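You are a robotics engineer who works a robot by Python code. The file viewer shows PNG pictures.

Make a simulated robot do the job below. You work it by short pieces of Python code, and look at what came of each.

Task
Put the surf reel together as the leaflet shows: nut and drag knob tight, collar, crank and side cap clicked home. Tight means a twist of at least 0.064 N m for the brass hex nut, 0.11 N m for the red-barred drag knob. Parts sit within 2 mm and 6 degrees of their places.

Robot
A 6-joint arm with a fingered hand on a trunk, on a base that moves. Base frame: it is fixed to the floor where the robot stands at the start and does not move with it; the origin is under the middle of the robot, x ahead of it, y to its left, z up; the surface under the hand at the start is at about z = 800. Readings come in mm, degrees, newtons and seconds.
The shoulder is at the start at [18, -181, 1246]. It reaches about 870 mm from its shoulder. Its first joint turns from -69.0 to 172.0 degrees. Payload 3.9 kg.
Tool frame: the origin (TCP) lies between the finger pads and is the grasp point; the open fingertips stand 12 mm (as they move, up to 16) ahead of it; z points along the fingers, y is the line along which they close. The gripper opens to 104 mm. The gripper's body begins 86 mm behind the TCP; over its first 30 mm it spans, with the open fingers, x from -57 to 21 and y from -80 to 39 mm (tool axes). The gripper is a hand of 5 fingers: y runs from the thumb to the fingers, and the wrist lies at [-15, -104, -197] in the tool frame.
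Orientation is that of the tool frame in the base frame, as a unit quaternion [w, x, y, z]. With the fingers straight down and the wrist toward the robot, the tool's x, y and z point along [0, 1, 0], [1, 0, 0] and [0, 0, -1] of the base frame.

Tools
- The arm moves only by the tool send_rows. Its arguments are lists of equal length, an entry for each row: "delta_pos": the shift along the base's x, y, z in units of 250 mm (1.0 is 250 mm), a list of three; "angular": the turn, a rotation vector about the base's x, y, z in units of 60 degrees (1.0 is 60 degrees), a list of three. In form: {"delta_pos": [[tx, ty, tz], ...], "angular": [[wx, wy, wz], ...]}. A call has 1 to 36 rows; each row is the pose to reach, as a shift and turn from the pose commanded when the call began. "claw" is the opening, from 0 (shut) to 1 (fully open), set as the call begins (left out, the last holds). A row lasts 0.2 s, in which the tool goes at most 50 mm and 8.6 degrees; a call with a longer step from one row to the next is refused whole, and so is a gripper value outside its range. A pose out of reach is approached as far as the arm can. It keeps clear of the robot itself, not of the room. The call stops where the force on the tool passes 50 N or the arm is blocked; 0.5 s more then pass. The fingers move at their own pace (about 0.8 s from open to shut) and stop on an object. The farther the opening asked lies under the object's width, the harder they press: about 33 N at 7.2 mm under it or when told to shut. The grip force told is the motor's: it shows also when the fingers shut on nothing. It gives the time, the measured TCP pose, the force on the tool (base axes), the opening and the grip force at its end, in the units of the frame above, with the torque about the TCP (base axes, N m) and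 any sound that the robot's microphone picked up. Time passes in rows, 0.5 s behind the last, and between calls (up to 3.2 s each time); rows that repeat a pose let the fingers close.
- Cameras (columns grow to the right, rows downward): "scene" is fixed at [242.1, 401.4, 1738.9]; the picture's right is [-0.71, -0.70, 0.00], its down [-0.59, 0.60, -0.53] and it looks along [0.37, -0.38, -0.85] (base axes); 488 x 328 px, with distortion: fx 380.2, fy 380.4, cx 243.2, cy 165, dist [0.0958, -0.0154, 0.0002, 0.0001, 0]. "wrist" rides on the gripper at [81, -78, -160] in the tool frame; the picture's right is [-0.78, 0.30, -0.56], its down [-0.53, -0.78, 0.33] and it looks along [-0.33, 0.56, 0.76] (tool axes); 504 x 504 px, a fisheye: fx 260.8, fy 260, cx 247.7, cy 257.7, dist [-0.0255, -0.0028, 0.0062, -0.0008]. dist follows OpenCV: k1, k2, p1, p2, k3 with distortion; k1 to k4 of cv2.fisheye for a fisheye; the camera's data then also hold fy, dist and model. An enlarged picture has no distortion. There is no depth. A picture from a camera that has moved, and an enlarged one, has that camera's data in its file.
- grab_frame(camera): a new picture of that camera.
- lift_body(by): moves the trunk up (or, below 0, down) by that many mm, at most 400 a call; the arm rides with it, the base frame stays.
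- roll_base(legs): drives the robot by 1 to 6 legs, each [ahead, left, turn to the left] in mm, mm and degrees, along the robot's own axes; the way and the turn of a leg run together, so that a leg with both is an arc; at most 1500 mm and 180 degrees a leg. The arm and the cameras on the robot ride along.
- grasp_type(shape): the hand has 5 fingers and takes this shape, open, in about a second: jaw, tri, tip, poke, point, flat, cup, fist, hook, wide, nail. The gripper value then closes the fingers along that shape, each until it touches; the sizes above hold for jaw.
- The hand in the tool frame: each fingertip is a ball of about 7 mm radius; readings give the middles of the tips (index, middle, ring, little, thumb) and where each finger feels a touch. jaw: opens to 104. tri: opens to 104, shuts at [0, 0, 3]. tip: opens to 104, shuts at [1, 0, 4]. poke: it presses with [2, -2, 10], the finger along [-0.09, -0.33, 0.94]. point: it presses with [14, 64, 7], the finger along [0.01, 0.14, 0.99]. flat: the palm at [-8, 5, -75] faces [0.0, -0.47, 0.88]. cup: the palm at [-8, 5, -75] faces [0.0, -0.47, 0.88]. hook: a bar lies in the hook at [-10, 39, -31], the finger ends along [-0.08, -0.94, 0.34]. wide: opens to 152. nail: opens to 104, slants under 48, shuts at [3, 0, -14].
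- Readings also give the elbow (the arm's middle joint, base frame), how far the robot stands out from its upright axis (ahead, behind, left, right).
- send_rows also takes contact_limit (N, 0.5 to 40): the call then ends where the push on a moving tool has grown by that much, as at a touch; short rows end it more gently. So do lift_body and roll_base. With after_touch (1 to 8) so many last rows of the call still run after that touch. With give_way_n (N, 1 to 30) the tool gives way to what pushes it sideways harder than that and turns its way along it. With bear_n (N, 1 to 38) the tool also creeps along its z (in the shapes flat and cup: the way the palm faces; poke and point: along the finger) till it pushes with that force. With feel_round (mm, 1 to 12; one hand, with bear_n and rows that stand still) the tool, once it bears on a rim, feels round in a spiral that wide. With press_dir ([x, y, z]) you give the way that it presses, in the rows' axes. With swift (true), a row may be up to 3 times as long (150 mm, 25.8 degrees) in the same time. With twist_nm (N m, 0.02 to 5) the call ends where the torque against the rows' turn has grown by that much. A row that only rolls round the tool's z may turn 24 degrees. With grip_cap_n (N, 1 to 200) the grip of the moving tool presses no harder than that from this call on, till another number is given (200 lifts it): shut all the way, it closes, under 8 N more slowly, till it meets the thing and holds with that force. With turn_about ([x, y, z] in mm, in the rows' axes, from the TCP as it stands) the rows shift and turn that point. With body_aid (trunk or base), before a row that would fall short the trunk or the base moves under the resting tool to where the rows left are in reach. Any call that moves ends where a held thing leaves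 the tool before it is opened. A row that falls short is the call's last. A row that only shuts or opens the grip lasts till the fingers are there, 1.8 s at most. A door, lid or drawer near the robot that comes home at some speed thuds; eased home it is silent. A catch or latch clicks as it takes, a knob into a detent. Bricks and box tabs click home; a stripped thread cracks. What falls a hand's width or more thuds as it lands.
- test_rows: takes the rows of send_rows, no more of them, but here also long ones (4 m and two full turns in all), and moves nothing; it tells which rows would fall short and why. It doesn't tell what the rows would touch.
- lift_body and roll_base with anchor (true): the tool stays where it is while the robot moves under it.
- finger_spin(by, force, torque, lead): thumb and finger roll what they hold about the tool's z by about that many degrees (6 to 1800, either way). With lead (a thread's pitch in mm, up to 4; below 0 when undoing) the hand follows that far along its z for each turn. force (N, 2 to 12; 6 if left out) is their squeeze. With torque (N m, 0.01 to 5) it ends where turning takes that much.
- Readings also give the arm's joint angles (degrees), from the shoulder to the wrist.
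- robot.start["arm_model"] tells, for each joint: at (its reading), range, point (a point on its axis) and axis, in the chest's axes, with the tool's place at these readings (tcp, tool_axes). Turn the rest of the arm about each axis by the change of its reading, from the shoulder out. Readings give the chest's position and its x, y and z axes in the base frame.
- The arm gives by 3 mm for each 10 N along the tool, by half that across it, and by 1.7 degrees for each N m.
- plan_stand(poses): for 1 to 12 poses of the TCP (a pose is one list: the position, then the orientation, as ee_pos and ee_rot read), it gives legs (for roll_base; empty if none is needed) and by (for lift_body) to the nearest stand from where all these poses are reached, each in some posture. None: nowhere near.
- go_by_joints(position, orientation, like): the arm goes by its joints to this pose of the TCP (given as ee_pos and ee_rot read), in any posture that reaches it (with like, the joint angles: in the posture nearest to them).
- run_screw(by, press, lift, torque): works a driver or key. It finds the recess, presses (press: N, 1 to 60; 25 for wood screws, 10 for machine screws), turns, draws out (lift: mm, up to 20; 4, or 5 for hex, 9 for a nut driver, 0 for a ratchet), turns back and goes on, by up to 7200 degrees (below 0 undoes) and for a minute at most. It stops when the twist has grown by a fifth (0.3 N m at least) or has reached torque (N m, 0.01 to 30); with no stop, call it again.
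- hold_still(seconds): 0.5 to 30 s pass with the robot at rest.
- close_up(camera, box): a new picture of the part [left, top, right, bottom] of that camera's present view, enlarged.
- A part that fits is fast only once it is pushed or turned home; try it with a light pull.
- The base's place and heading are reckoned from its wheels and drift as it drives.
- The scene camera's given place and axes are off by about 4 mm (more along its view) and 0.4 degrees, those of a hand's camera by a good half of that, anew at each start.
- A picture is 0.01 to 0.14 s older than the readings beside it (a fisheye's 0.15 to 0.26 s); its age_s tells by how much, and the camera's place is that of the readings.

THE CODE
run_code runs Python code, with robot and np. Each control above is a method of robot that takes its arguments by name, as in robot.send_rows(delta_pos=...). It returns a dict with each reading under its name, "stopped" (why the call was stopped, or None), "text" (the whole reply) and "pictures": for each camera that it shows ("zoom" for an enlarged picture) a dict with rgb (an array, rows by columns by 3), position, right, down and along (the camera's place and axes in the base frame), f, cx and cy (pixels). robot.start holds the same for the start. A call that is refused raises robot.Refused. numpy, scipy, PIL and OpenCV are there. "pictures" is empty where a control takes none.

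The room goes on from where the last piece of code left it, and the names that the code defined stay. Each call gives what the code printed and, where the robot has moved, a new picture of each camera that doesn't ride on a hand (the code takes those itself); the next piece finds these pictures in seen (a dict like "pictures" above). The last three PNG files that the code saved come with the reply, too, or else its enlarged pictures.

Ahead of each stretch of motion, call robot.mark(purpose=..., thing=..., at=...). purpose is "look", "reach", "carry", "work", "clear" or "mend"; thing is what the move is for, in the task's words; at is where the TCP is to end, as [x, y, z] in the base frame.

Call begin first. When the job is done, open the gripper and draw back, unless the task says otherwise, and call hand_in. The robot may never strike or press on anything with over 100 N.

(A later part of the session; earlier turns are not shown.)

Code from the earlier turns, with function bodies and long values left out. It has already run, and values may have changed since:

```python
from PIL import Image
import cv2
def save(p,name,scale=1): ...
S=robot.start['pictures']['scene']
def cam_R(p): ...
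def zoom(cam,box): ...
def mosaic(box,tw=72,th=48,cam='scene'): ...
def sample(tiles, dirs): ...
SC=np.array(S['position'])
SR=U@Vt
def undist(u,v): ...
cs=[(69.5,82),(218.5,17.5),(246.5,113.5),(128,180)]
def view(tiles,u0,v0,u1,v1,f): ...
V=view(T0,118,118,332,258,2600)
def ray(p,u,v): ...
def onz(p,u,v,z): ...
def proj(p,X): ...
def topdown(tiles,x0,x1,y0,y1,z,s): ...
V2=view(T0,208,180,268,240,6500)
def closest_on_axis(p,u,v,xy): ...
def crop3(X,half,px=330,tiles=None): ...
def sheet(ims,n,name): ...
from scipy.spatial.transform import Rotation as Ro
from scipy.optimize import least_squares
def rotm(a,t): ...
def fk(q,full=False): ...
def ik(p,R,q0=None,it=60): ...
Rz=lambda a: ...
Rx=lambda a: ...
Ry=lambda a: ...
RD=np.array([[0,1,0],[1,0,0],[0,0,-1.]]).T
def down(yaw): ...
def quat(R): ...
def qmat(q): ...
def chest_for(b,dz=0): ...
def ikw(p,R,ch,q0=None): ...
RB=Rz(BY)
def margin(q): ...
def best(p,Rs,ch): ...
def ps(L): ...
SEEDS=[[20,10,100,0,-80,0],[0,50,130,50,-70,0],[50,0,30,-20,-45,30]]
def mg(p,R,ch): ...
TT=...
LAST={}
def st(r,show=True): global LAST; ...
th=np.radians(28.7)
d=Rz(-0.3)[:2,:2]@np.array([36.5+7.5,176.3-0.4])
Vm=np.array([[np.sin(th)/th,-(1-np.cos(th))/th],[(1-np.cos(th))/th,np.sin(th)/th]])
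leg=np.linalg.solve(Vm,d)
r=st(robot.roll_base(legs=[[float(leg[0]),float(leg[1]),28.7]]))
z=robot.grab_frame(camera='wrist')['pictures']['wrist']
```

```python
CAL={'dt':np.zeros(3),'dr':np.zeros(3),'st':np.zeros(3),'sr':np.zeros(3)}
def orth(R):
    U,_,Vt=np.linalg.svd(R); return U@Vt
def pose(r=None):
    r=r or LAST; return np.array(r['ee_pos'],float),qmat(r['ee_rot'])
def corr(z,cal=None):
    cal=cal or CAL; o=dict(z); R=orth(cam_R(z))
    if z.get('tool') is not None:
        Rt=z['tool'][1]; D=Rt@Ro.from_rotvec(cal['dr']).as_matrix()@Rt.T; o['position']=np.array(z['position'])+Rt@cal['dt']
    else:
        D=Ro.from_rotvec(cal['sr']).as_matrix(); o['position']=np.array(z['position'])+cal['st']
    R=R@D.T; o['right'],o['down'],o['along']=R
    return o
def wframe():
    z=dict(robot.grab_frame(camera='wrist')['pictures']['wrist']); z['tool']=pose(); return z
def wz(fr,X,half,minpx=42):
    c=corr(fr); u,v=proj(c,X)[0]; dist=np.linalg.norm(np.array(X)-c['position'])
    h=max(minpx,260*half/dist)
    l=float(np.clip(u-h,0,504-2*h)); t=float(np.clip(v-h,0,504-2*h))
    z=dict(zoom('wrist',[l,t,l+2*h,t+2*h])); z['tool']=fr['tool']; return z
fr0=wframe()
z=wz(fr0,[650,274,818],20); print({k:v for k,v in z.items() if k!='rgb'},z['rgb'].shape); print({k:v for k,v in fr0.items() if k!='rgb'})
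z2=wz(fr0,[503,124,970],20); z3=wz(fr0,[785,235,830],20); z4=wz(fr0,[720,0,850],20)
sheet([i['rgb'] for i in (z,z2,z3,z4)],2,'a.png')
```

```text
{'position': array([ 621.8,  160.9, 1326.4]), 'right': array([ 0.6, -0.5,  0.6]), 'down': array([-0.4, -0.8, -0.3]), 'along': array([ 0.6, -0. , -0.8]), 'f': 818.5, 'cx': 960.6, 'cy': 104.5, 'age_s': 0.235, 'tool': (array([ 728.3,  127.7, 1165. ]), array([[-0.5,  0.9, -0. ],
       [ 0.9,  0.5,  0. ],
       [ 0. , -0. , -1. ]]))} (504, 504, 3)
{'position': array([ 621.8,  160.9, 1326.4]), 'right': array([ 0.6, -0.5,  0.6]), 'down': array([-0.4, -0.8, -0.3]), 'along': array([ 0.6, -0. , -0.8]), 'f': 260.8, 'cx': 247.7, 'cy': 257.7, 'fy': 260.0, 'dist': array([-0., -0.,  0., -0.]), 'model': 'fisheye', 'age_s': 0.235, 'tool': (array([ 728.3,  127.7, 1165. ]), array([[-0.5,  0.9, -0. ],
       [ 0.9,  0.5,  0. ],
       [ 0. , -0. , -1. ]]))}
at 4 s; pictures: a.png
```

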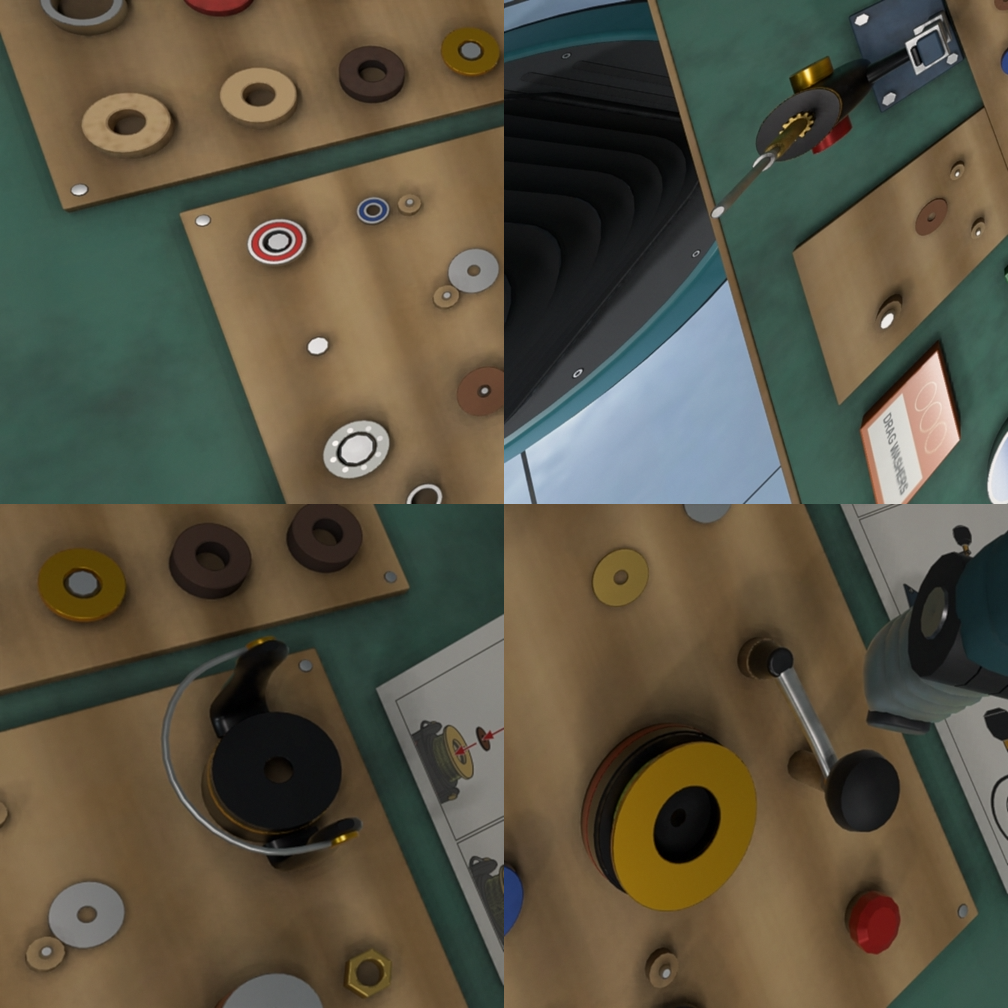

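```python
from scipy.ndimage import map_coordinates, gaussian_filter
def wz(fr,X,half):
    c=corr(fr); X=np.array(X,float); R=cam_R(c)
    d=X-c['position']; d/=np.linalg.norm(d); a=np.cross(d,[0.3,0.5,0.1]); a/=np.linalg.norm(a); b=np.cross(d,a)
    t=np.linspace(0,2*np.pi,16); uv=proj(c,X+half*(np.cos(t)[:,None]*a+np.sin(t)[:,None]*b))
    lo=uv.min(0); hi=uv.max(0); m=(lo+hi)/2; h=max((hi-lo).max()/2,12)
    l=float(np.clip(m[0]-h,0,504-2*h)); t=float(np.clip(m[1]-h,0,504-2*h))
    z=dict(zoom('wrist',[l,t,l+2*h,t+2*h])); z['tool']=fr['tool']; return z
def sz(X,half):
    c=corr({k:v for k,v in S.items()}); X=np.array(X,float)
    cc=cam_R(c)@(X-c['position']); K=np.array([[380.2,0,243.2],[0,380.4,165],[0,0,1]])
    uv=cv2.projectPoints(cc.reshape(1,1,3),np.zeros(3),np.zeros(3),K,np.array(S['dist']))[0].ravel()
    h=max(380*half/cc[2],14); w=h*488/328
    l=np.clip(uv[0]-w,0,488-2*w); t=np.clip(uv[1]-h,0,328-2*h)
    return dict(zoom('scene',[l,t,l+2*w,t+2*h]))
EX=np.array([1.,0,0]);EY=np.array([0,1.,0]);EZ=np.array([0,0,1.])
def patch(z,X,half,n=300,e1=None,e2=None):
    # e1: picture's right, e2: picture's down (default: seen from above, x up, y left)
    e1=-EY if e1 is None else e1; e2=-EX if e2 is None else e2
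    c=corr(z); g=(np.arange(n)-(n-1)/2)*2*half/n; gx,gy=np.meshgrid(g,g)
    P=np.array(X,float)+gx[...,None]*e1+gy[...,None]*e2
    uv=proj(c,P.reshape(-1,3)).reshape(n,n,2).astype(np.float32)
    return cv2.remap(np.asarray(z['rgb']).astype(np.uint8),uv[...,0],uv[...,1],cv2.INTER_CUBIC)
def fitc(z,X,r,search=3,band=0.7,n=320,arc=None,e1=None,e2=None,fixr=False,half=None,lab=''):
    e1=-EY if e1 is None else e1; e2=-EX if e2 is None else e2
    half=half or r+search+2.5; s=n/2/half
    im=patch(z,X,half,n,e1,e2); f=np.sqrt(im.astype(np.float32)+8)
    sg=max(0.8,0.12*s)
    gx=np.stack([gaussian_filter(f[...,k],sg,order=(0,1)) for k in range(3)],-1); gy=np.stack([gaussian_filter(f[...,k],sg,order=(1,0)) for k in range(3)],-1)
    th=np.radians(np.arange(0,360,4.)) if arc is None else np.radians(np.concatenate([np.arange(a,b,3.) for a,b in arc]))
    cs,sn=np.cos(th),np.sin(th); c0=(n-1)/2
    def G(x,y):
        xi=np.clip(np.round(x).astype(int),0,n-1); yi=np.clip(np.round(y).astype(int),0,n-1)
        return np.linalg.norm(gx[yi,xi]*cs[:,None]+gy[yi,xi]*sn[:,None],axis=-1)
    o=np.arange(-search,search+1e-6,0.2 if search<6 else 0.35)*s; ox,oy=np.meshgrid(o,o); bestv=-1
    for rr in ([r] if fixr else [r-0.3,r,r+0.3]):
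        sc=np.sqrt(G(c0+ox[...,None]+rr*s*cs,c0+oy[...,None]+rr*s*sn)).mean(-1)
        k=np.unravel_index(sc.argmax(),sc.shape)
        if sc[k]>bestv: bestv=sc[k]; p=np.array([c0+ox[k],c0+oy[k],rr*s])
    for bd in (band,band*0.6):
        t=np.linspace(-bd,bd,29)*s
        x=p[0]+(p[2]+t[:,None])*cs; y=p[1]+(p[2]+t[:,None])*sn
        g=np.sqrt(sum((map_coordinates(gx[...,k],[y,x],order=1)*cs+map_coordinates(gy[...,k],[y,x],order=1)*sn)**2 for k in range(3)))
        k=g.argmax(0); ok=(k>0)&(k<28); j=np.arange(len(th)); ok&=g[k,j]>0.25*np.median(g[k,j])
        px,py=x[k,j][ok],y[k,j][ok]
        fun=lambda q:np.hypot(px-q[0],py-q[1])-(r*s if fixr else q[2])
        p=least_squares(fun,p,loss='cauchy',f_scale=0.08*s).x
    res=fun(p)/s
    C=np.array(X,float)+(p[0]-c0)/s*e1+(p[1]-c0)/s*e2
    vis=im.copy()
    for a,b,e in zip(px,py,res): cv2.circle(vis,(int(round(a)),int(round(b))),1,(0,255,0) if abs(e)<0.2 else (255,0,255),-1)
    cv2.drawMarker(vis,(int(round(p[0])),int(round(p[1]))),(255,255,0),cv2.MARKER_CROSS,8,1)
    cv2.putText(vis,lab,(3,14),0,0.5,(255,255,255),1)
    cam={k:v for k,v in z.items() if k!='rgb'}
    return {'C':C,'r':p[2]/s,'q':float((np.abs(res)<0.2).sum()/len(th)),'vis':vis,'uv':proj(corr(z),C)[0],'cam':cam,'dist':np.linalg.norm(C-corr(z)['position'])}
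np.set_printoptions(precision=2,suppress=True,linewidth=170)
# name: (pixel in V, top z guess, radius guess)
G0={'steel1':((477,329),809.5,12),'steel2':((324,596),809.5,12),'brass':((564,393),809.5,12),'br1':((699,500),809.5,12),'br2':((1152,519),809.5,12),'br3':((477,536),819,12),
'bearing':((310,785),822,11),'sleeve':((605,561),819,7.3),'clutch':((551,638),820,12.5),'bluebear':((255,718),813,7),'white':((1086,306),819,8),'bluecap':((847,428),822,13.5),'collar':((408,418),834,18),'rotor':((171,467),833,24),'spool':((769,255),868,28),
's1':((881,24),809,3),'s2':((49,491),809,3),'s3':((290,879),809,3),'s4':((1159,330),809,3)}
FE={}; OBS=[]; vs=[]
for k,((u,v),z_,r_) in G0.items():
    X=onz(V,u,v,z_); zz=sz(X,r_+8); o=fitc(zz,X,r_,search=2,lab=k); FE[k]=np.r_[o['C'],o['r']]; OBS.append((k,'s0',o)); vs.append(o['vis']); print(k,o['C'],round(o['r'],2),round(o['q'],2))
sheet(vs,5,'a.png')
```

```text
steel1 [759.22  95.88 809.5 ] 11.84 0.92
steel2 [708.89 220.35 809.5 ] 11.82 0.83
brass [709.84  91.23 809.5 ] 12.02 0.78
br1 [633.25  86.49 809.5 ] 12.33 0.67
br2 [497.01 -34.54 809.5 ] 12.23 0.91
br3 [681.14 162.92 819.  ] 11.95 0.83
bearing [643.7  277.31 822.  ] 11.2 0.66
sleeve [637.41 134.28 819.  ] 7.02 0.88
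clutch [626.96 172.69 820.  ] 12.42 0.99
bluebear [684.95 272.61 813.  ] 6.36 0.7
white [580.17 -87.87 819.  ] 7.93 1.0
bluecap [609.4   26.13 822.  ] 13.39 0.83
collar [734.11 151.01 834.  ] 17.85 0.94
rotor [784.05 231.91 833.  ] 23.96 0.47
spool [669.72   9.55 868.  ] 27.88 0.53
s1 [ 752.14 -141.51  809.  ] 2.42 0.91
s2 [825.56 268.01 809.  ] 2.42 1.0
s3 [627.66 303.55 809.  ] 2.53 0.9
s4 [ 554.18 -106.24  809.  ] 2.74 0.58
at 4 s; pictures: a.png
```

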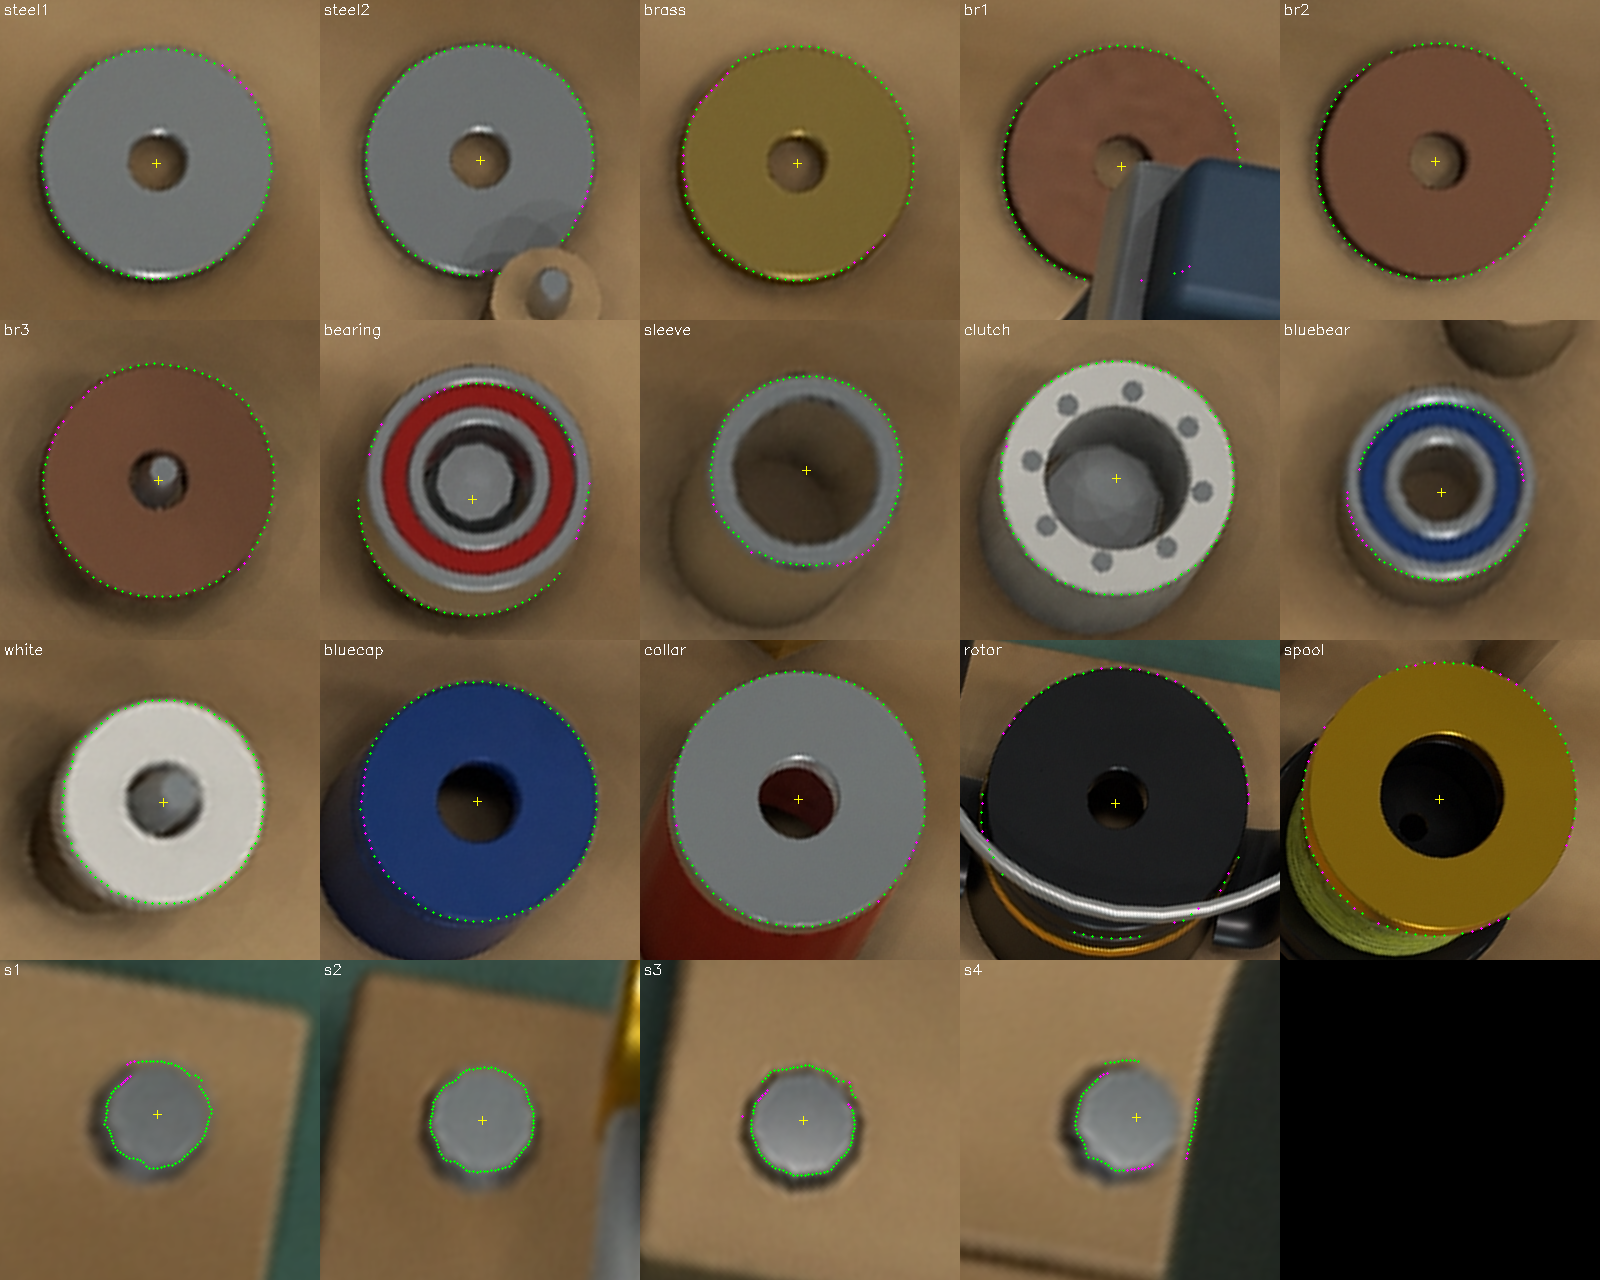

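```python
def drop(k,v=None):
    global OBS
    OBS=[o for o in OBS if not(o[0]==k and (v is None or o[1]==v))]
vs=[]
for k,r_,dx in [('bearing',9.4,[1.5,-0.7]),('bluebear',5.6,[0.7,0]),('spool',12.7,[0.6,-0.6]),('rotor',23.5,[0.7,-0.3])]:
    X=FE[k][:3]+np.r_[dx,0]; o=fitc(sz(X,r_+8),X,r_,search=0.8,lab=k,band=0.5); drop(k); FE[k]=np.r_[o['C'],o['r']]; OBS.append((k,'s0',o)); vs.append(o['vis']); print(k,o['C'],round(o['r'],2),round(o['q'],2))
drop('s4'); FE['s4'][:2]+=[0,0.5]
for k in ['steel1','brass','clutch','bearing','br2','white']:
    o=fitc(wz(fr0,FE[k][:3],32),FE[k][:3],FE[k][3],search=13,lab=k); vs.append(o['vis']); print(k,o['C']-FE[k][:3],round(o['r'],2),round(o['q'],2))
sheet(vs,5,'a.png')
```

```text
bearing [645.67 276.64 822.  ] 9.38 1.0
bluebear [685.64 272.68 813.  ] 5.8 0.99
spool [670.34   9.14 868.  ] 12.54 1.0
rotor [784.74 231.75 833.  ] 23.39 0.78
steel1 [-6.35 -4.75  0.  ] 11.84 0.99
brass [-6.57 -4.73  0.  ] 11.75 0.93
clutch [-6.12 -4.72  0.  ] 12.51 1.0
bearing [-6.26 -3.86  0.  ] 9.54 1.0
br2 [-7.61 -5.68  0.  ] 12.06 0.76
white [-6.62 -5.44  0.  ] 7.95 0.96
at 4 s; pictures: a.png
```

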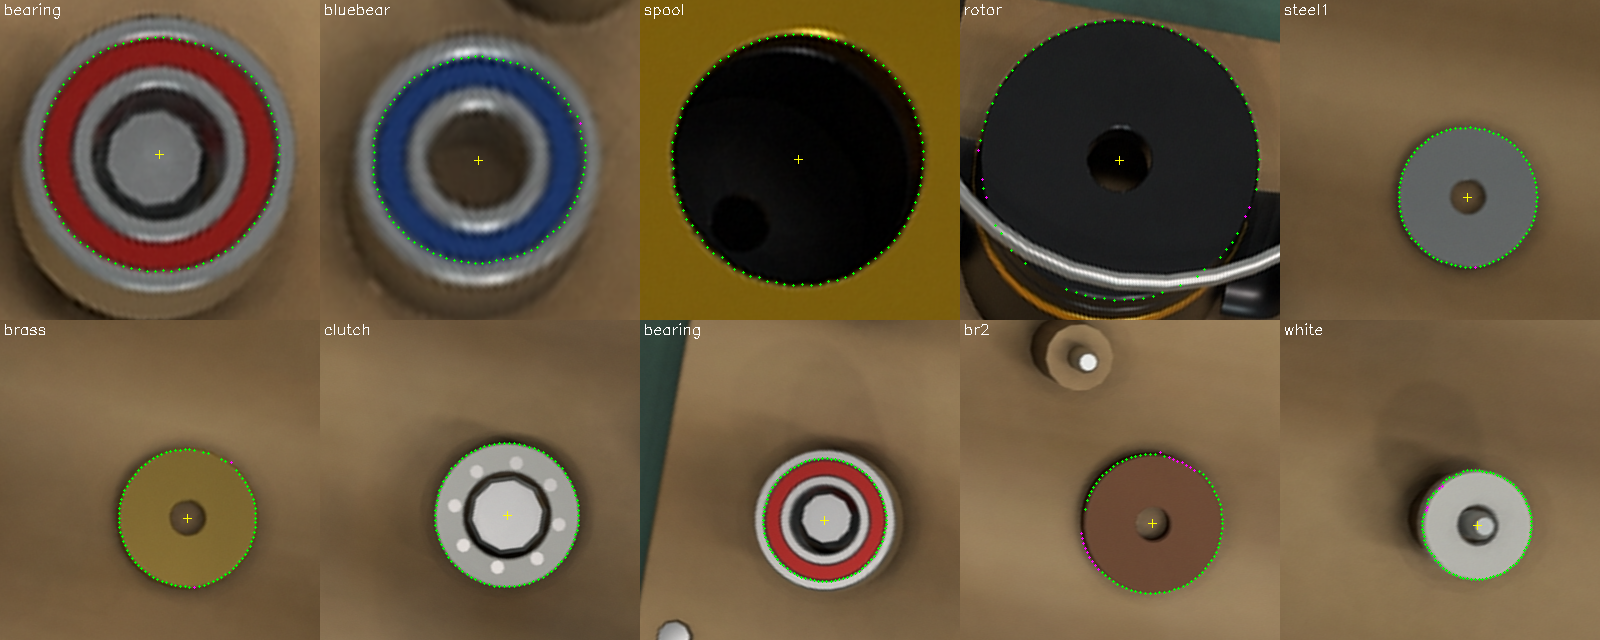

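```python
VIEWS={}
FLAT=['steel1','steel2','brass','br1','br2']
def observe(fr,vid,keys,off=(0,0,0),search=2,qmin=0.6,name='a.png',n=6):
    vs=[]; VIEWS[vid]=fr['tool']
    for k in keys:
        X=FE[k][:3]+np.array(off); r_=FE[k][3]
        uv=proj(corr(fr),X)[0]
        if np.hypot(uv[0]-250,uv[1]-255)>275 or uv.min()<8 or uv.max()>496: continue
        o=fitc(wz(fr,X,r_+search+5),X,r_,search=search,lab=k,n=260,band=0.5); vs.append(o['vis'])
        ok=o['q']>=qmin and abs(o['r']-r_)<0.4
        print(k,o['C']-X,round(o['r'],2),round(o['q'],2),'' if ok else 'REJ')
        drop(k,vid)
        if ok: OBS.append((k,vid,o))
    if vs: sheet(vs,n,name)
EXTRA=[]  # (feature, z, sigma)
def ba(verbose=True):
    ks=sorted({o[0] for o in OBS}); vids=sorted({o[1] for o in OBS if o[2]['cam'].get('tool') is not None})
    x0=np.r_[CAL['dt'],CAL['dr']*1000,CAL['st'],CAL['sr']*1000,np.concatenate([FE[k][:3] for k in ks]),np.zeros(6*len(vids))]
    zp={k:FE[k][2] for k in ks}
    pre=[]
    for k,v,o in OBS:
        c=o['cam']; pre.append((ks.index(k),vids.index(v) if v in vids else -1,orth(cam_R(c)),np.array(c['position'],float),c['tool'][1] if v in vids else None,np.array([(o['uv'][0]-c['cx'])/c['f'],(o['uv'][1]-c['cy'])/c['f']]),o['dist']))
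    def fun(x,raw=False):
        Dw=Ro.from_rotvec(x[3:6]/1000).as_matrix(); Ds=Ro.from_rotvec(x[9:12]/1000).as_matrix(); Pn=x[12:12+3*len(ks)].reshape(-1,3); Vn=x[12+3*len(ks):].reshape(-1,6)
        Dv=Ro.from_rotvec(Vn[:,3:]/1000).as_matrix() if len(vids) else None
        out=[]
        for i,j,R,p,Rt,uv,dist in pre:
            if j<0: c=R@Ds.T@(Pn[i]-p-x[6:9]); s=0.2
            else: c=R@(Dv[j]@Rt@Dw@Rt.T).T@(Pn[i]-p-Rt@x[:3]-Vn[j,:3]); s=0.06+dist*0.0002
            e=(c[:2]/c[2]-uv)*c[2]; out.append(e if raw else e/s)
        if raw: return out
        fz=np.array([Pn[ks.index(k),2] for k in FLAT if k in ks])
        ex=[(Pn[ks.index(k),2]-z)/s for k,z,s in EXTRA if k in ks]
        return np.r_[np.concatenate(out),x[:3]/1.7,x[3:6]/3,x[6:9]/6,x[9:12]/7,(fz-fz.mean())/0.15,(Pn[:,2]-np.array([zp[k] for k in ks]))/30,(Vn[:,:3]/0.2).ravel(),(Vn[:,3:]/0.6).ravel(),ex]
    s=least_squares(fun,x0,loss='soft_l1',f_scale=2.0); x=s.x
    cov=np.linalg.pinv(s.jac.T@s.jac); sd=np.sqrt(np.diag(cov))
    CAL.update(dt=x[:3],dr=x[3:6]/1000,st=x[6:9],sr=x[9:12]/1000)
    for i,k in enumerate(ks): FE[k][:3]=x[12+3*i:15+3*i]
    e=fun(x,True)
    print('wrist dt',x[:3],'+-',sd[:3],'dr mrad',x[3:6],'+-',sd[3:6]); print('scene',x[6:9],x[9:12],'rms',np.sqrt(np.mean(np.square(e))).round(3))
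    for (k,v,o),ee in zip(OBS,e):
        if np.linalg.norm(ee)>0.45: print('  big',k,v,ee)
    if verbose:
        for i,k in enumerate(ks): print('  ',k,FE[k],'+-',sd[12+3*i:15+3*i])
        print(dict(zip(vids,x[12+3*len(ks):].reshape(-1,6).round(2).tolist())))
observe(fr0,'w0',[k for k in FE],off=(-6.4,-4.8,0),search=2.5)
ba()
```

```text
steel1 [0.05 0.06 0.  ] 11.84 1.0 
steel2 [0.14 0.65 0.  ] 11.8 0.99 
brass [-0.17  0.06  0.  ] 11.76 0.99 
br1 [-0.26 -0.25  0.  ] 11.92 0.74 REJ
br2 [-1.   -0.56  0.  ] 12.27 0.96 
br3 [0.1  0.08 0.  ] 11.97 0.82 
bearing [0.15 0.94 0.  ] 9.54 1.0 
sleeve [-0.26  0.18  0.  ] 7.11 1.0 
clutch [0.26 0.08 0.  ] 12.52 1.0 
bluebear [0.19 0.87 0.  ] 5.95 1.0 
white [-0.2  -0.72  0.  ] 7.97 0.93 
bluecap [-0.22 -0.69  0.  ] 13.35 0.92 
collar [0.22 0.33 0.  ] 17.88 0.83 
rotor [0.88 0.07 0.  ] 23.39 0.9 
spool [ 2.62 -1.27  0.  ] 12.55 0.98 
s1 [-0.4  -0.73  0.  ] 2.46 0.92 
s2 [0.54 0.5  0.  ] 2.41 1.0 
s3 [-0.17  0.97  0.  ] 2.46 1.0 
s4 [-1.01 -0.9   0.  ] 2.46 1.0 
wrist dt [0.25 0.32 0.36] +- [1.67 1.66 1.61] dr mrad [ 0.11 -0.92  0.31] +- [2.08 2.63 2.73]
scene [-2.07 -4.98  2.79] [ 0.55  3.38 -1.39] rms 0.036
   bearing [639.65 271.88 825.03   9.38] +- [2.12 2.23 4.55]
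   bluebear [679.4  267.88 816.1    5.8 ] +- [2.23 2.24 4.63]
   bluecap [603.19  21.46 824.56  13.39] +- [2.11 2.5  4.58]
   br1 [626.79  82.14 812.74  12.33] +- [2.14 2.27 4.65]
   br2 [490.79 -38.61 812.74  12.23] +- [2.33 2.85 4.64]
   br3 [674.89 158.16 821.65  11.95] +- [2.19 2.11 4.59]
   brass [703.06  86.87 812.75  12.02] +- [2.33 2.27 4.65]
   clutch [621.17 167.86 822.08  12.42] +- [2.08 2.09 4.58]
   collar [727.49 146.51 837.2   17.85] +- [2.37 2.12 4.49]
   rotor [778.96 226.65 834.56  23.39] +- [2.63 2.17 4.52]
   s1 [ 744.81 -145.21  812.25    2.42] +- [2.64 3.65 4.89]
   s2 [818.95 262.99 811.62   2.42] +- [2.9  2.31 4.71]
   s3 [621.52 298.68 812.22   2.53] +- [2.12 2.34 4.66]
   s4 [ 547.06 -111.42  809.      2.74] +- [ 4.9  16.02 30.  ]
   sleeve [631.03 129.81 822.25   7.02] +- [2.1  2.14 4.58]
   spool [667.19   1.78 864.15  12.54] +- [2.16 2.56 4.29]
   steel1 [752.3   91.48 812.74  11.84] +- [2.55 2.28 4.65]
   steel2 [702.4  215.67 812.74  11.82] +- [2.3  2.14 4.64]
   white [574.05 -92.39 821.06   7.93] +- [2.2  3.15 4.63]
{'w0': [0.0, 0.01, -0.01, -0.03, -0.01, -0.01]}
at 4 s; pictures: a.png
```

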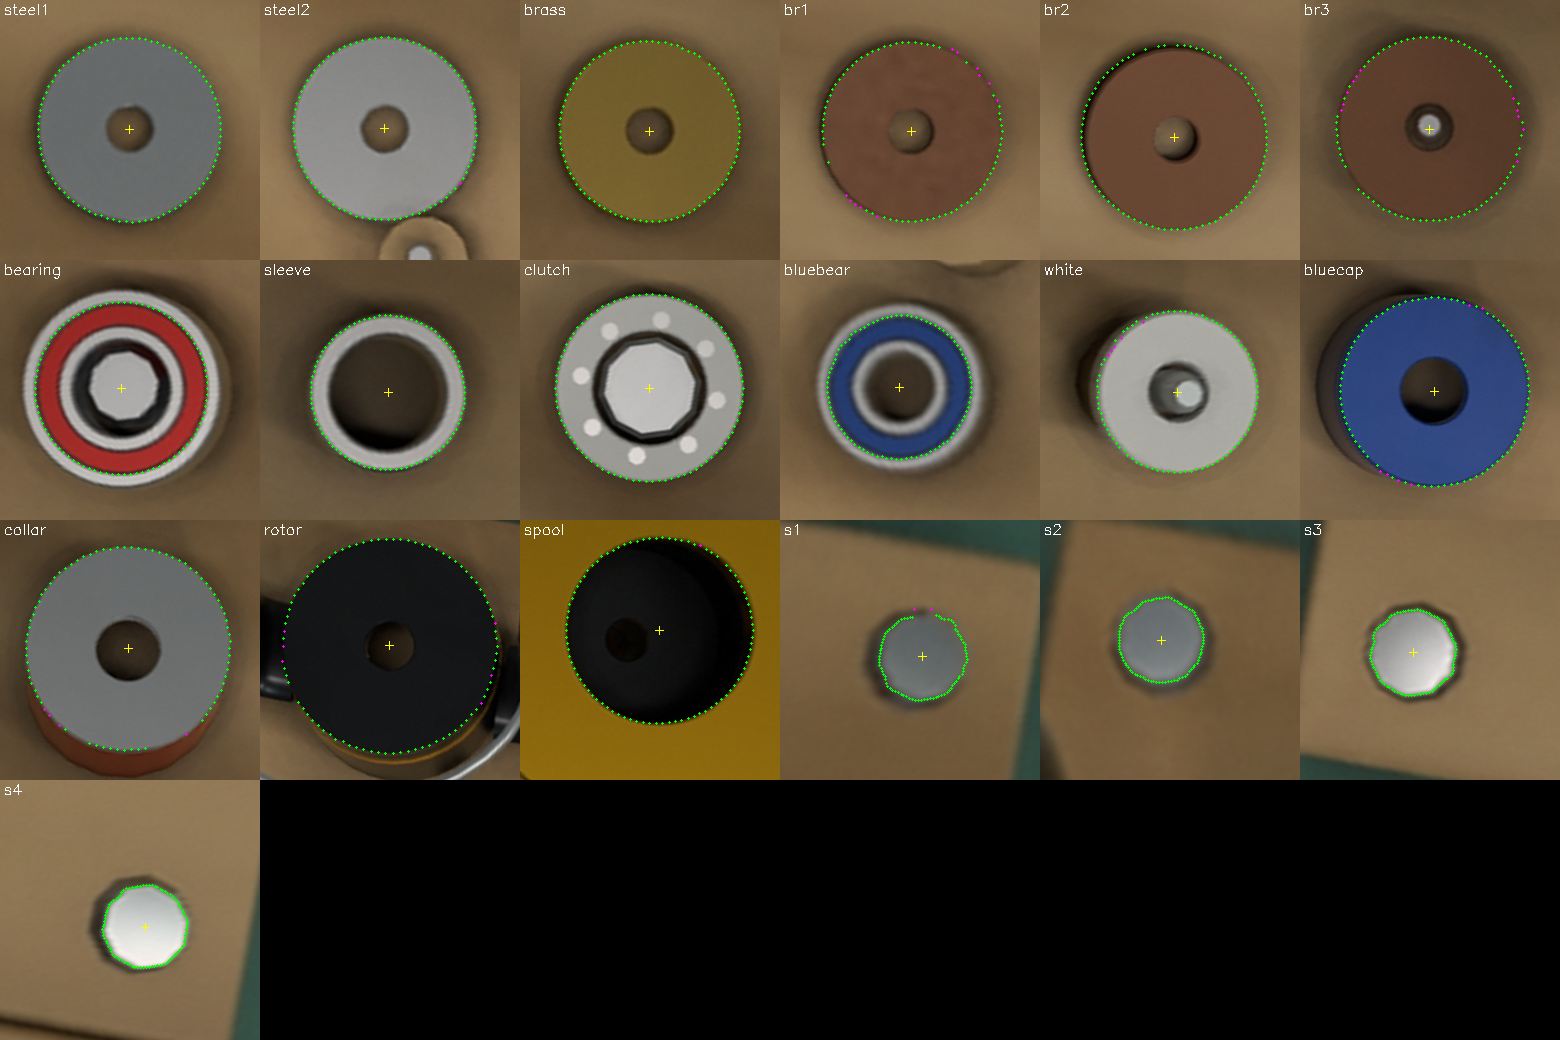

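```python
for k in FLAT: FE[k][3]=11.95
robot.mark(purpose='reach',thing='red bearing',at=[640,272,821])
r=st(robot.grasp_type(shape='tip')); print(r['fingertips'])
vs=[]
Vc=corr(V2)
for k,(u,v),z_,r_ in [('top',(665,250),1017,2.3),('body',(660,592),917,20.5)]:
    X=onz(Vc,u,v,z_); zs=sz(X,r_+8); zw=wz(fr0,X,r_+12)
    vs+= [patch(zs,X,r_+8,400),patch(zw,X,r_+8,400)]; print(X)
sheet(vs,4,'a.png')
p,R=pose(); save(sz(p+[0,0,40],95),'b.png',2)
fr=wframe(); save(wz(fr,p+[0,0,15],95),'c.png',2)
```

```text
t 5.2 p [ 728.8  126.  1165.1] z [-0.003, 0.002, -1.0] yaw 28.5 F [-1.0, 0.0, 0.2] T [0.03, -0.01, 0.0] w 97.8 gf 0.1  
[[0.1, 57.4, 2.8], [-8.5, -3.6, -44.7], [-25.0, -7.3, -50.0], [-36.9, -9.0, -56.0], [0.5, -59.0, 2.2]]
[ 498.27  118.34 1017.  ]
[497.38 118.77 917.  ]
at 7 s; pictures: scene, a.png, b.png, c.png
```

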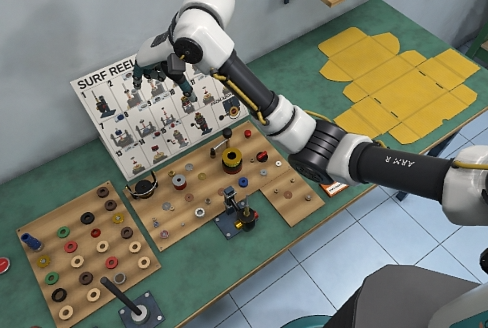

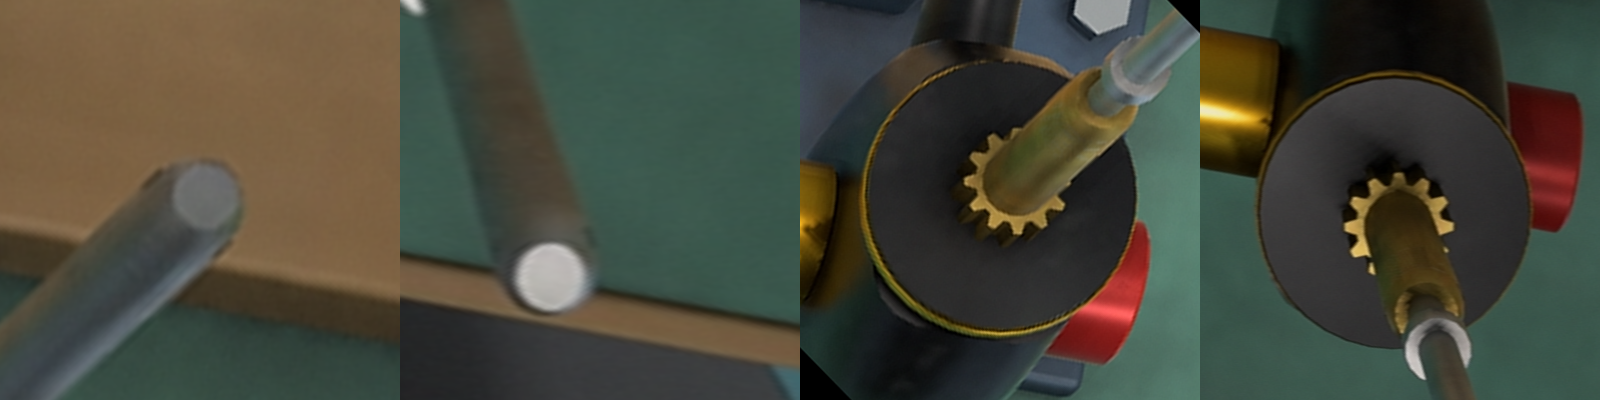

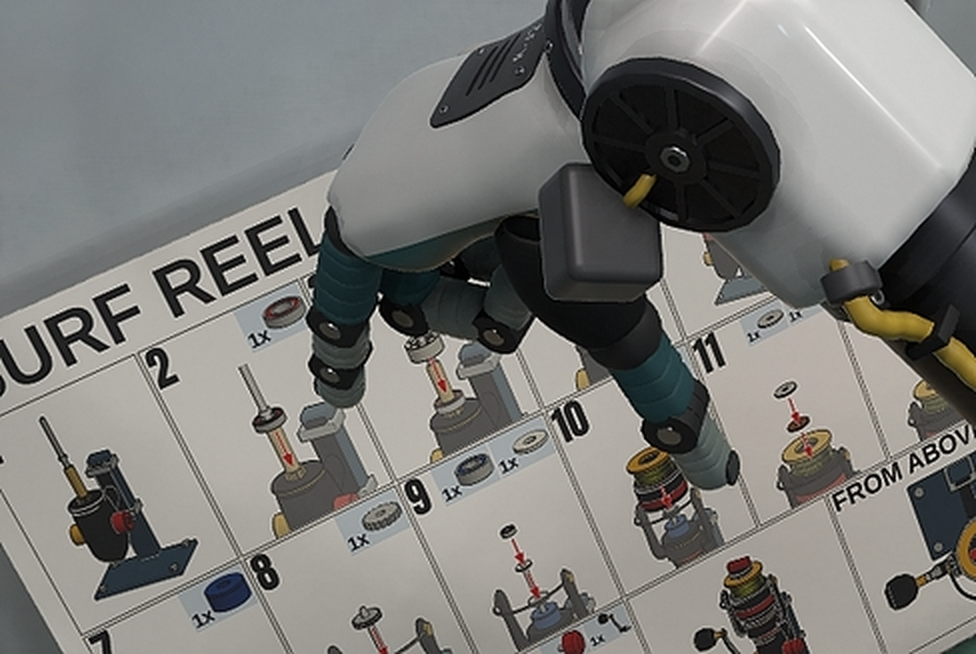

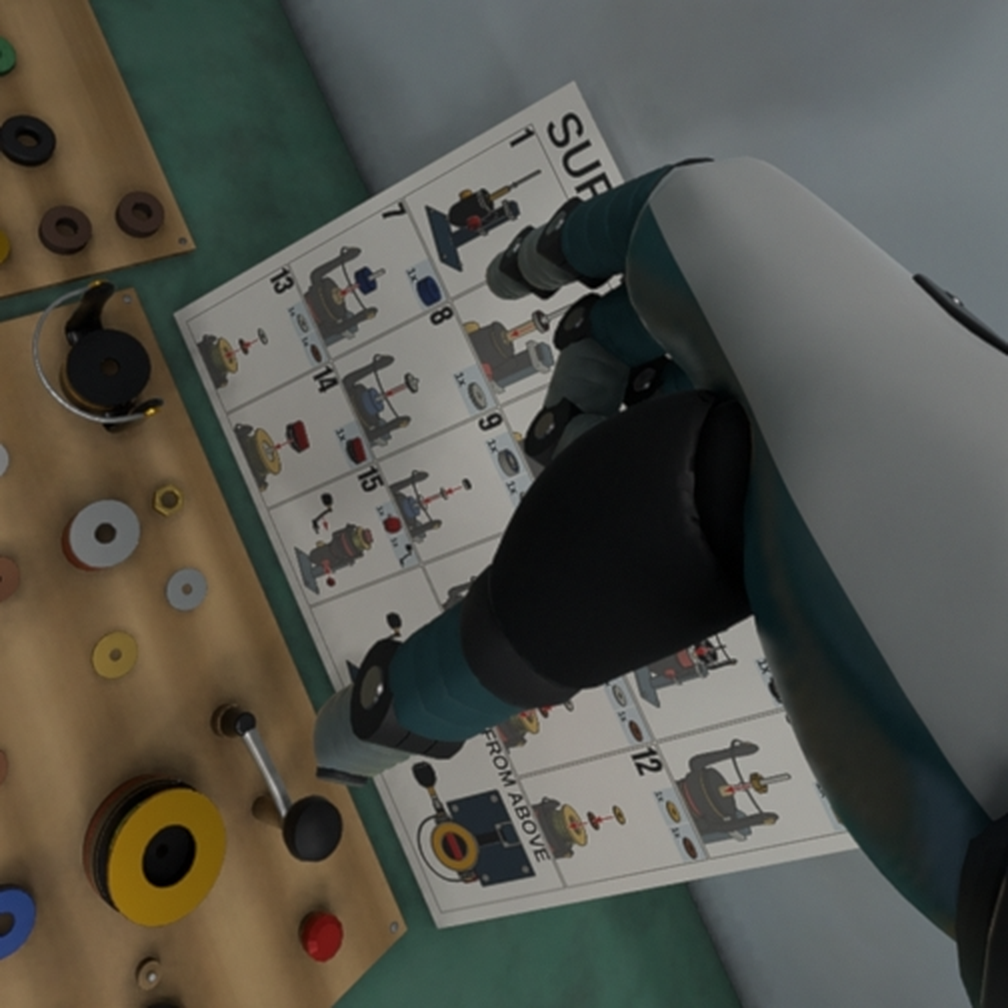

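```python
def tri(obs):
    A=np.zeros((3,3)); b=np.zeros(3); rs=[]
    for z,u,v in obs:
        o,d=ray(corr(z),u,v); M=np.eye(3)-np.outer(d,d); A+=M; b+=M@o; rs.append((o,M))
    X=np.linalg.solve(A,b); return X,max(np.linalg.norm(M@(X-o)) for o,M in rs)
r=st(robot.test_rows(delta_pos=[[0,0,0]],angular=[[0,0,0]]),False) if False else LAST
p,R=pose(); zs=sz(p+[0,0,40],95); zw=wz(fr,p+[0,0,15],95)
def tool(X,r=None): p,R=pose(r); return R.T@(np.array(X)-p)
h=lambda x:(x+0.5)/2-0.5
for k,a,b in [('iDIP',(337,375),(524,257)),('iPIP',(329,327),(567,222)),('tIP',(665,433),(373,688)),('mPIP',(402,314),(572,321)),('mDIP',(491,333),(541,428))]:
    X,e=tri([(zs,h(a[0]),h(a[1])),(zw,h(b[0]),h(b[1]))]); print(k,tool(X),round(e,1))
def mark_pts(z,Xs,rs=None,scale=2,col=(255,255,0)):
    im=np.array(Image.fromarray(np.asarray(z['rgb']).astype(np.uint8)).resize((z['rgb'].shape[1]*scale,z['rgb'].shape[0]*scale),Image.LANCZOS)); c=corr(z)
    for i,X in enumerate(Xs):
        u,v=(proj(c,X)[0]+0.5)*scale-0.5; d=(np.array(X)-c['position'])@c['along']
        cv2.circle(im,(int(u),int(v)),max(1,int((rs[i] if rs is not None else 0)*z['f']/d*scale)),col,1)
    return im
tips=[p+R@np.array(t) for t in LAST['fingertips']]
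Image.fromarray(mark_pts(zs,tips+[p+R@np.array([81,-78,-160]),p+R@np.array([-15,-104,-197])],[7]*5+[15,45])).save('a.png')
# spindle
vs=[]
for k,Xs,Xw,r_ in [('top',[498.5,118.0,1017],[494.2,121,1017],1.7),('body',[497.4,118.8,917],[495.5,119.5,917],19.0)]:
    FE[k]=np.r_[Xs,r_]; drop(k)
    o=fitc(sz(Xs,r_+8),Xs,r_,search=1,band=0.5,lab=k); OBS.append((k,'s0',o)); vs.append(o['vis']); print(o['C'],o['r'])
    o=fitc(wz(fr,Xw,r_+10),Xw,r_,search=3,band=0.5,lab=k); OBS.append((k,'w0',o)); vs.append(o['vis']); print(o['C'],o['r'])
sheet(vs,4,'b.png')
zp=wz(fr,[570,105,950],45); save(zp,'c.png',2)
ba(False); print(FE['top'],FE['body'])
```

```text
iDIP [  4.54  51.72 -11.17] 1.0
iPIP [ 11.31  43.81 -39.08] 0.6
tIP [ 11.51 -57.38 -24.33] 0.2
mPIP [ -2.79  28.   -32.88] 1.0
mDIP [  0.67  -2.58 -37.23] 1.1
[ 498.44  118.04 1017.  ] 1.6898886976387484
[ 495.14  119.45 1017.  ] 1.7789647886018294
[497.86 118.63 917.  ] 19.306695000481856
[495.41 119.53 917.  ] 19.30322422581523
wrist dt [0.26 0.28 0.24] +- [1.67 1.66 1.6 ] dr mrad [-0.06 -0.75  0.25] +- [2.06 2.6  2.73]
scene [-1.47 -4.85  2.03] [ 0.16  3.33 -1.46] rms 0.04
[ 497.11  120.09 1021.9     1.7 ] [496.81 120.09 921.61  19.  ]
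at 10 s; pictures: a.png, b.png, c.png
```

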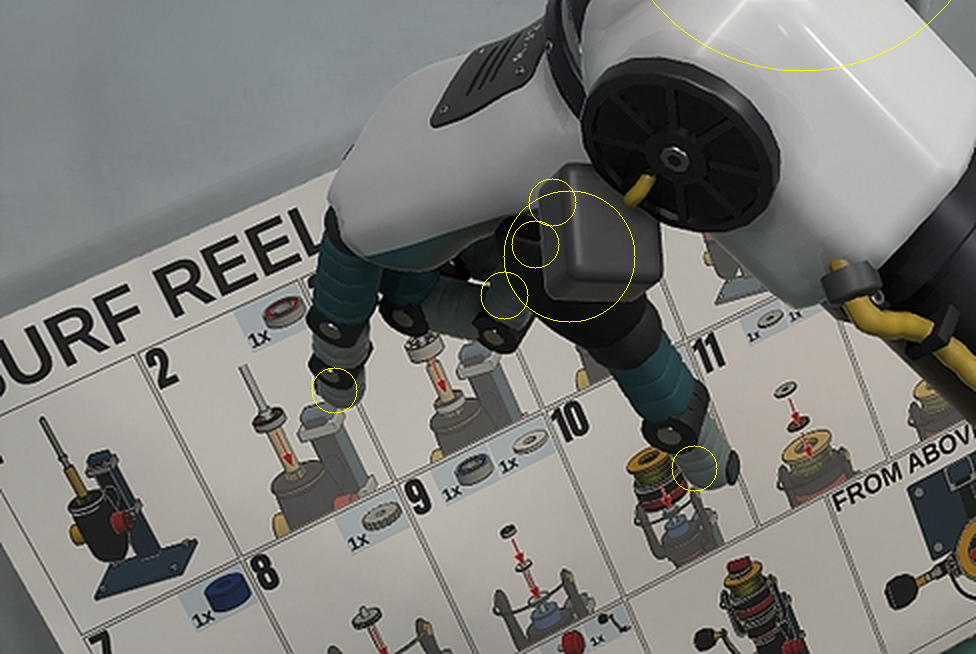

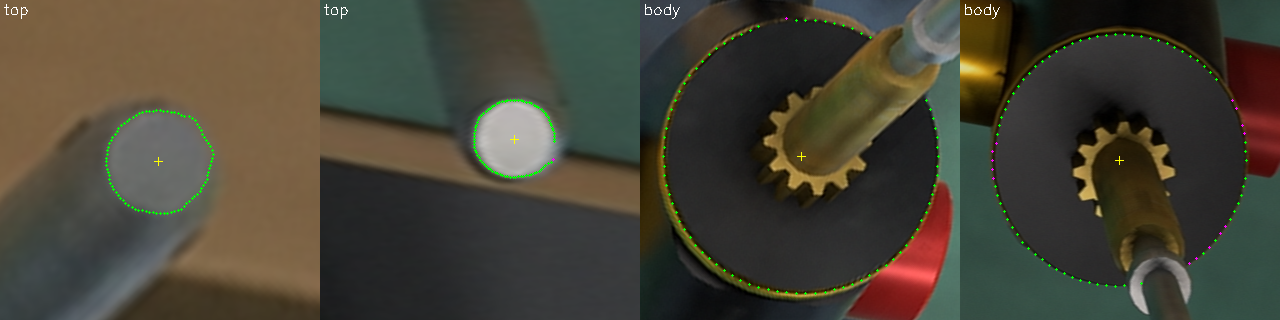

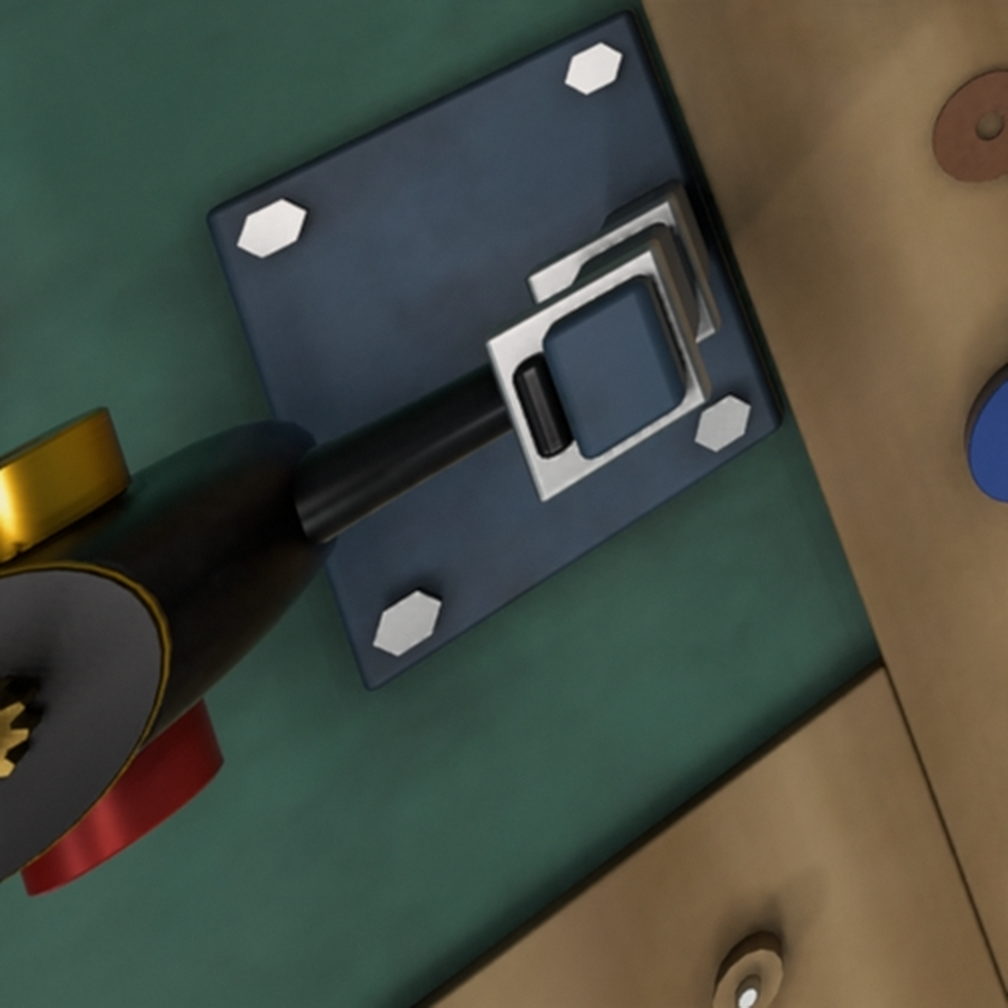

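```python
def reel(X): return RB.T@(np.array(X)-np.r_[FE['body'][:2],0])
for k,a,b in [('fl',(332,308),(487,343)),('fr',(490,203),(541,500)),('ptop',(355,160),(612,365)),('bolt1',(160,670),(594,68)),('bolt2',(348,930),(271,227)),('bolt3',(590,395),(722,423))]:
    X,e=tri([(V2,*a),(zp,h(b[0]),h(b[1]))]); print(k,X,reel(X),round(e,2))
V2c=corr(V2)
for k,(u,v) in {'top':(665,250),'flange':(662,415),'brass':(661,460),'pinion':(660,572),'body':(660,592)}.items():
    print(k,closest_on_axis(V2c,u,v,FE['body'][:2]))
# side view of the reel in the scene camera, and the leaflet's corners
zs=sz([497,120,975],62); save(zs,'a.png',3)
zs2=sz([503,155,880],22); save(zs2,'b.png',2)
zl=wz(fr,p+[0,0,15],95)
Sfull={'position':SC,'right':SR[0],'down':SR[1],'along':SR[2],'f':1.,'cx':0,'cy':0}
for a,b in [(cs[0],(573,82)),(cs[3],(174,316)),(cs[2],(440,928))]:
    n=undist(*a); X,e=tri([(Sfull,n[0],n[1]),(zl,h(b[0]),h(b[1]))]); print('leaflet',X,reel(X),e)
```

```text
fl [558.78 122.02 924.25] [ 60.67  12.76 924.25] 0.12
fr [554.06  95.91 926.23] [ 60.6  -13.76 926.23] 0.43
ptop [569.79 107.11 933.41] [ 74.12   0.02 933.41] 0.54
bolt1 [577.06 146.87 811.31] [ 74.31  40.44 811.31] 0.09
bolt2 [525.78 156.44 811.34] [ 22.15  40.86 811.34] 0.09
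bolt3 [562.35  66.47 811.69] [ 73.92 -41.3  811.69] 0.03
top (array([ 496.97,  120.24, 1021.76]), array(-0.21))
flange (array([496.9 , 120.17, 975.48]), array(-0.12))
brass (array([496.9 , 120.17, 962.07]), array(-0.11))
pinion (array([496.74, 120.02, 927.09]), array(0.1))
body (array([496.69, 119.98, 920.59]), array(0.17))
leaflet [ 991.35  213.91 1064.43] [ 470.42  179.09 1064.43] 0.5482997431914987
leaflet [838.13 238.37 815.63] [315.28 176.3  815.63] 0.8458961630635172
leaflet [ 760.04 -153.98  834.45] [ 307.21 -223.66  834.45] 1.3510658995965485
at 13 s; pictures: a.png, b.png
```

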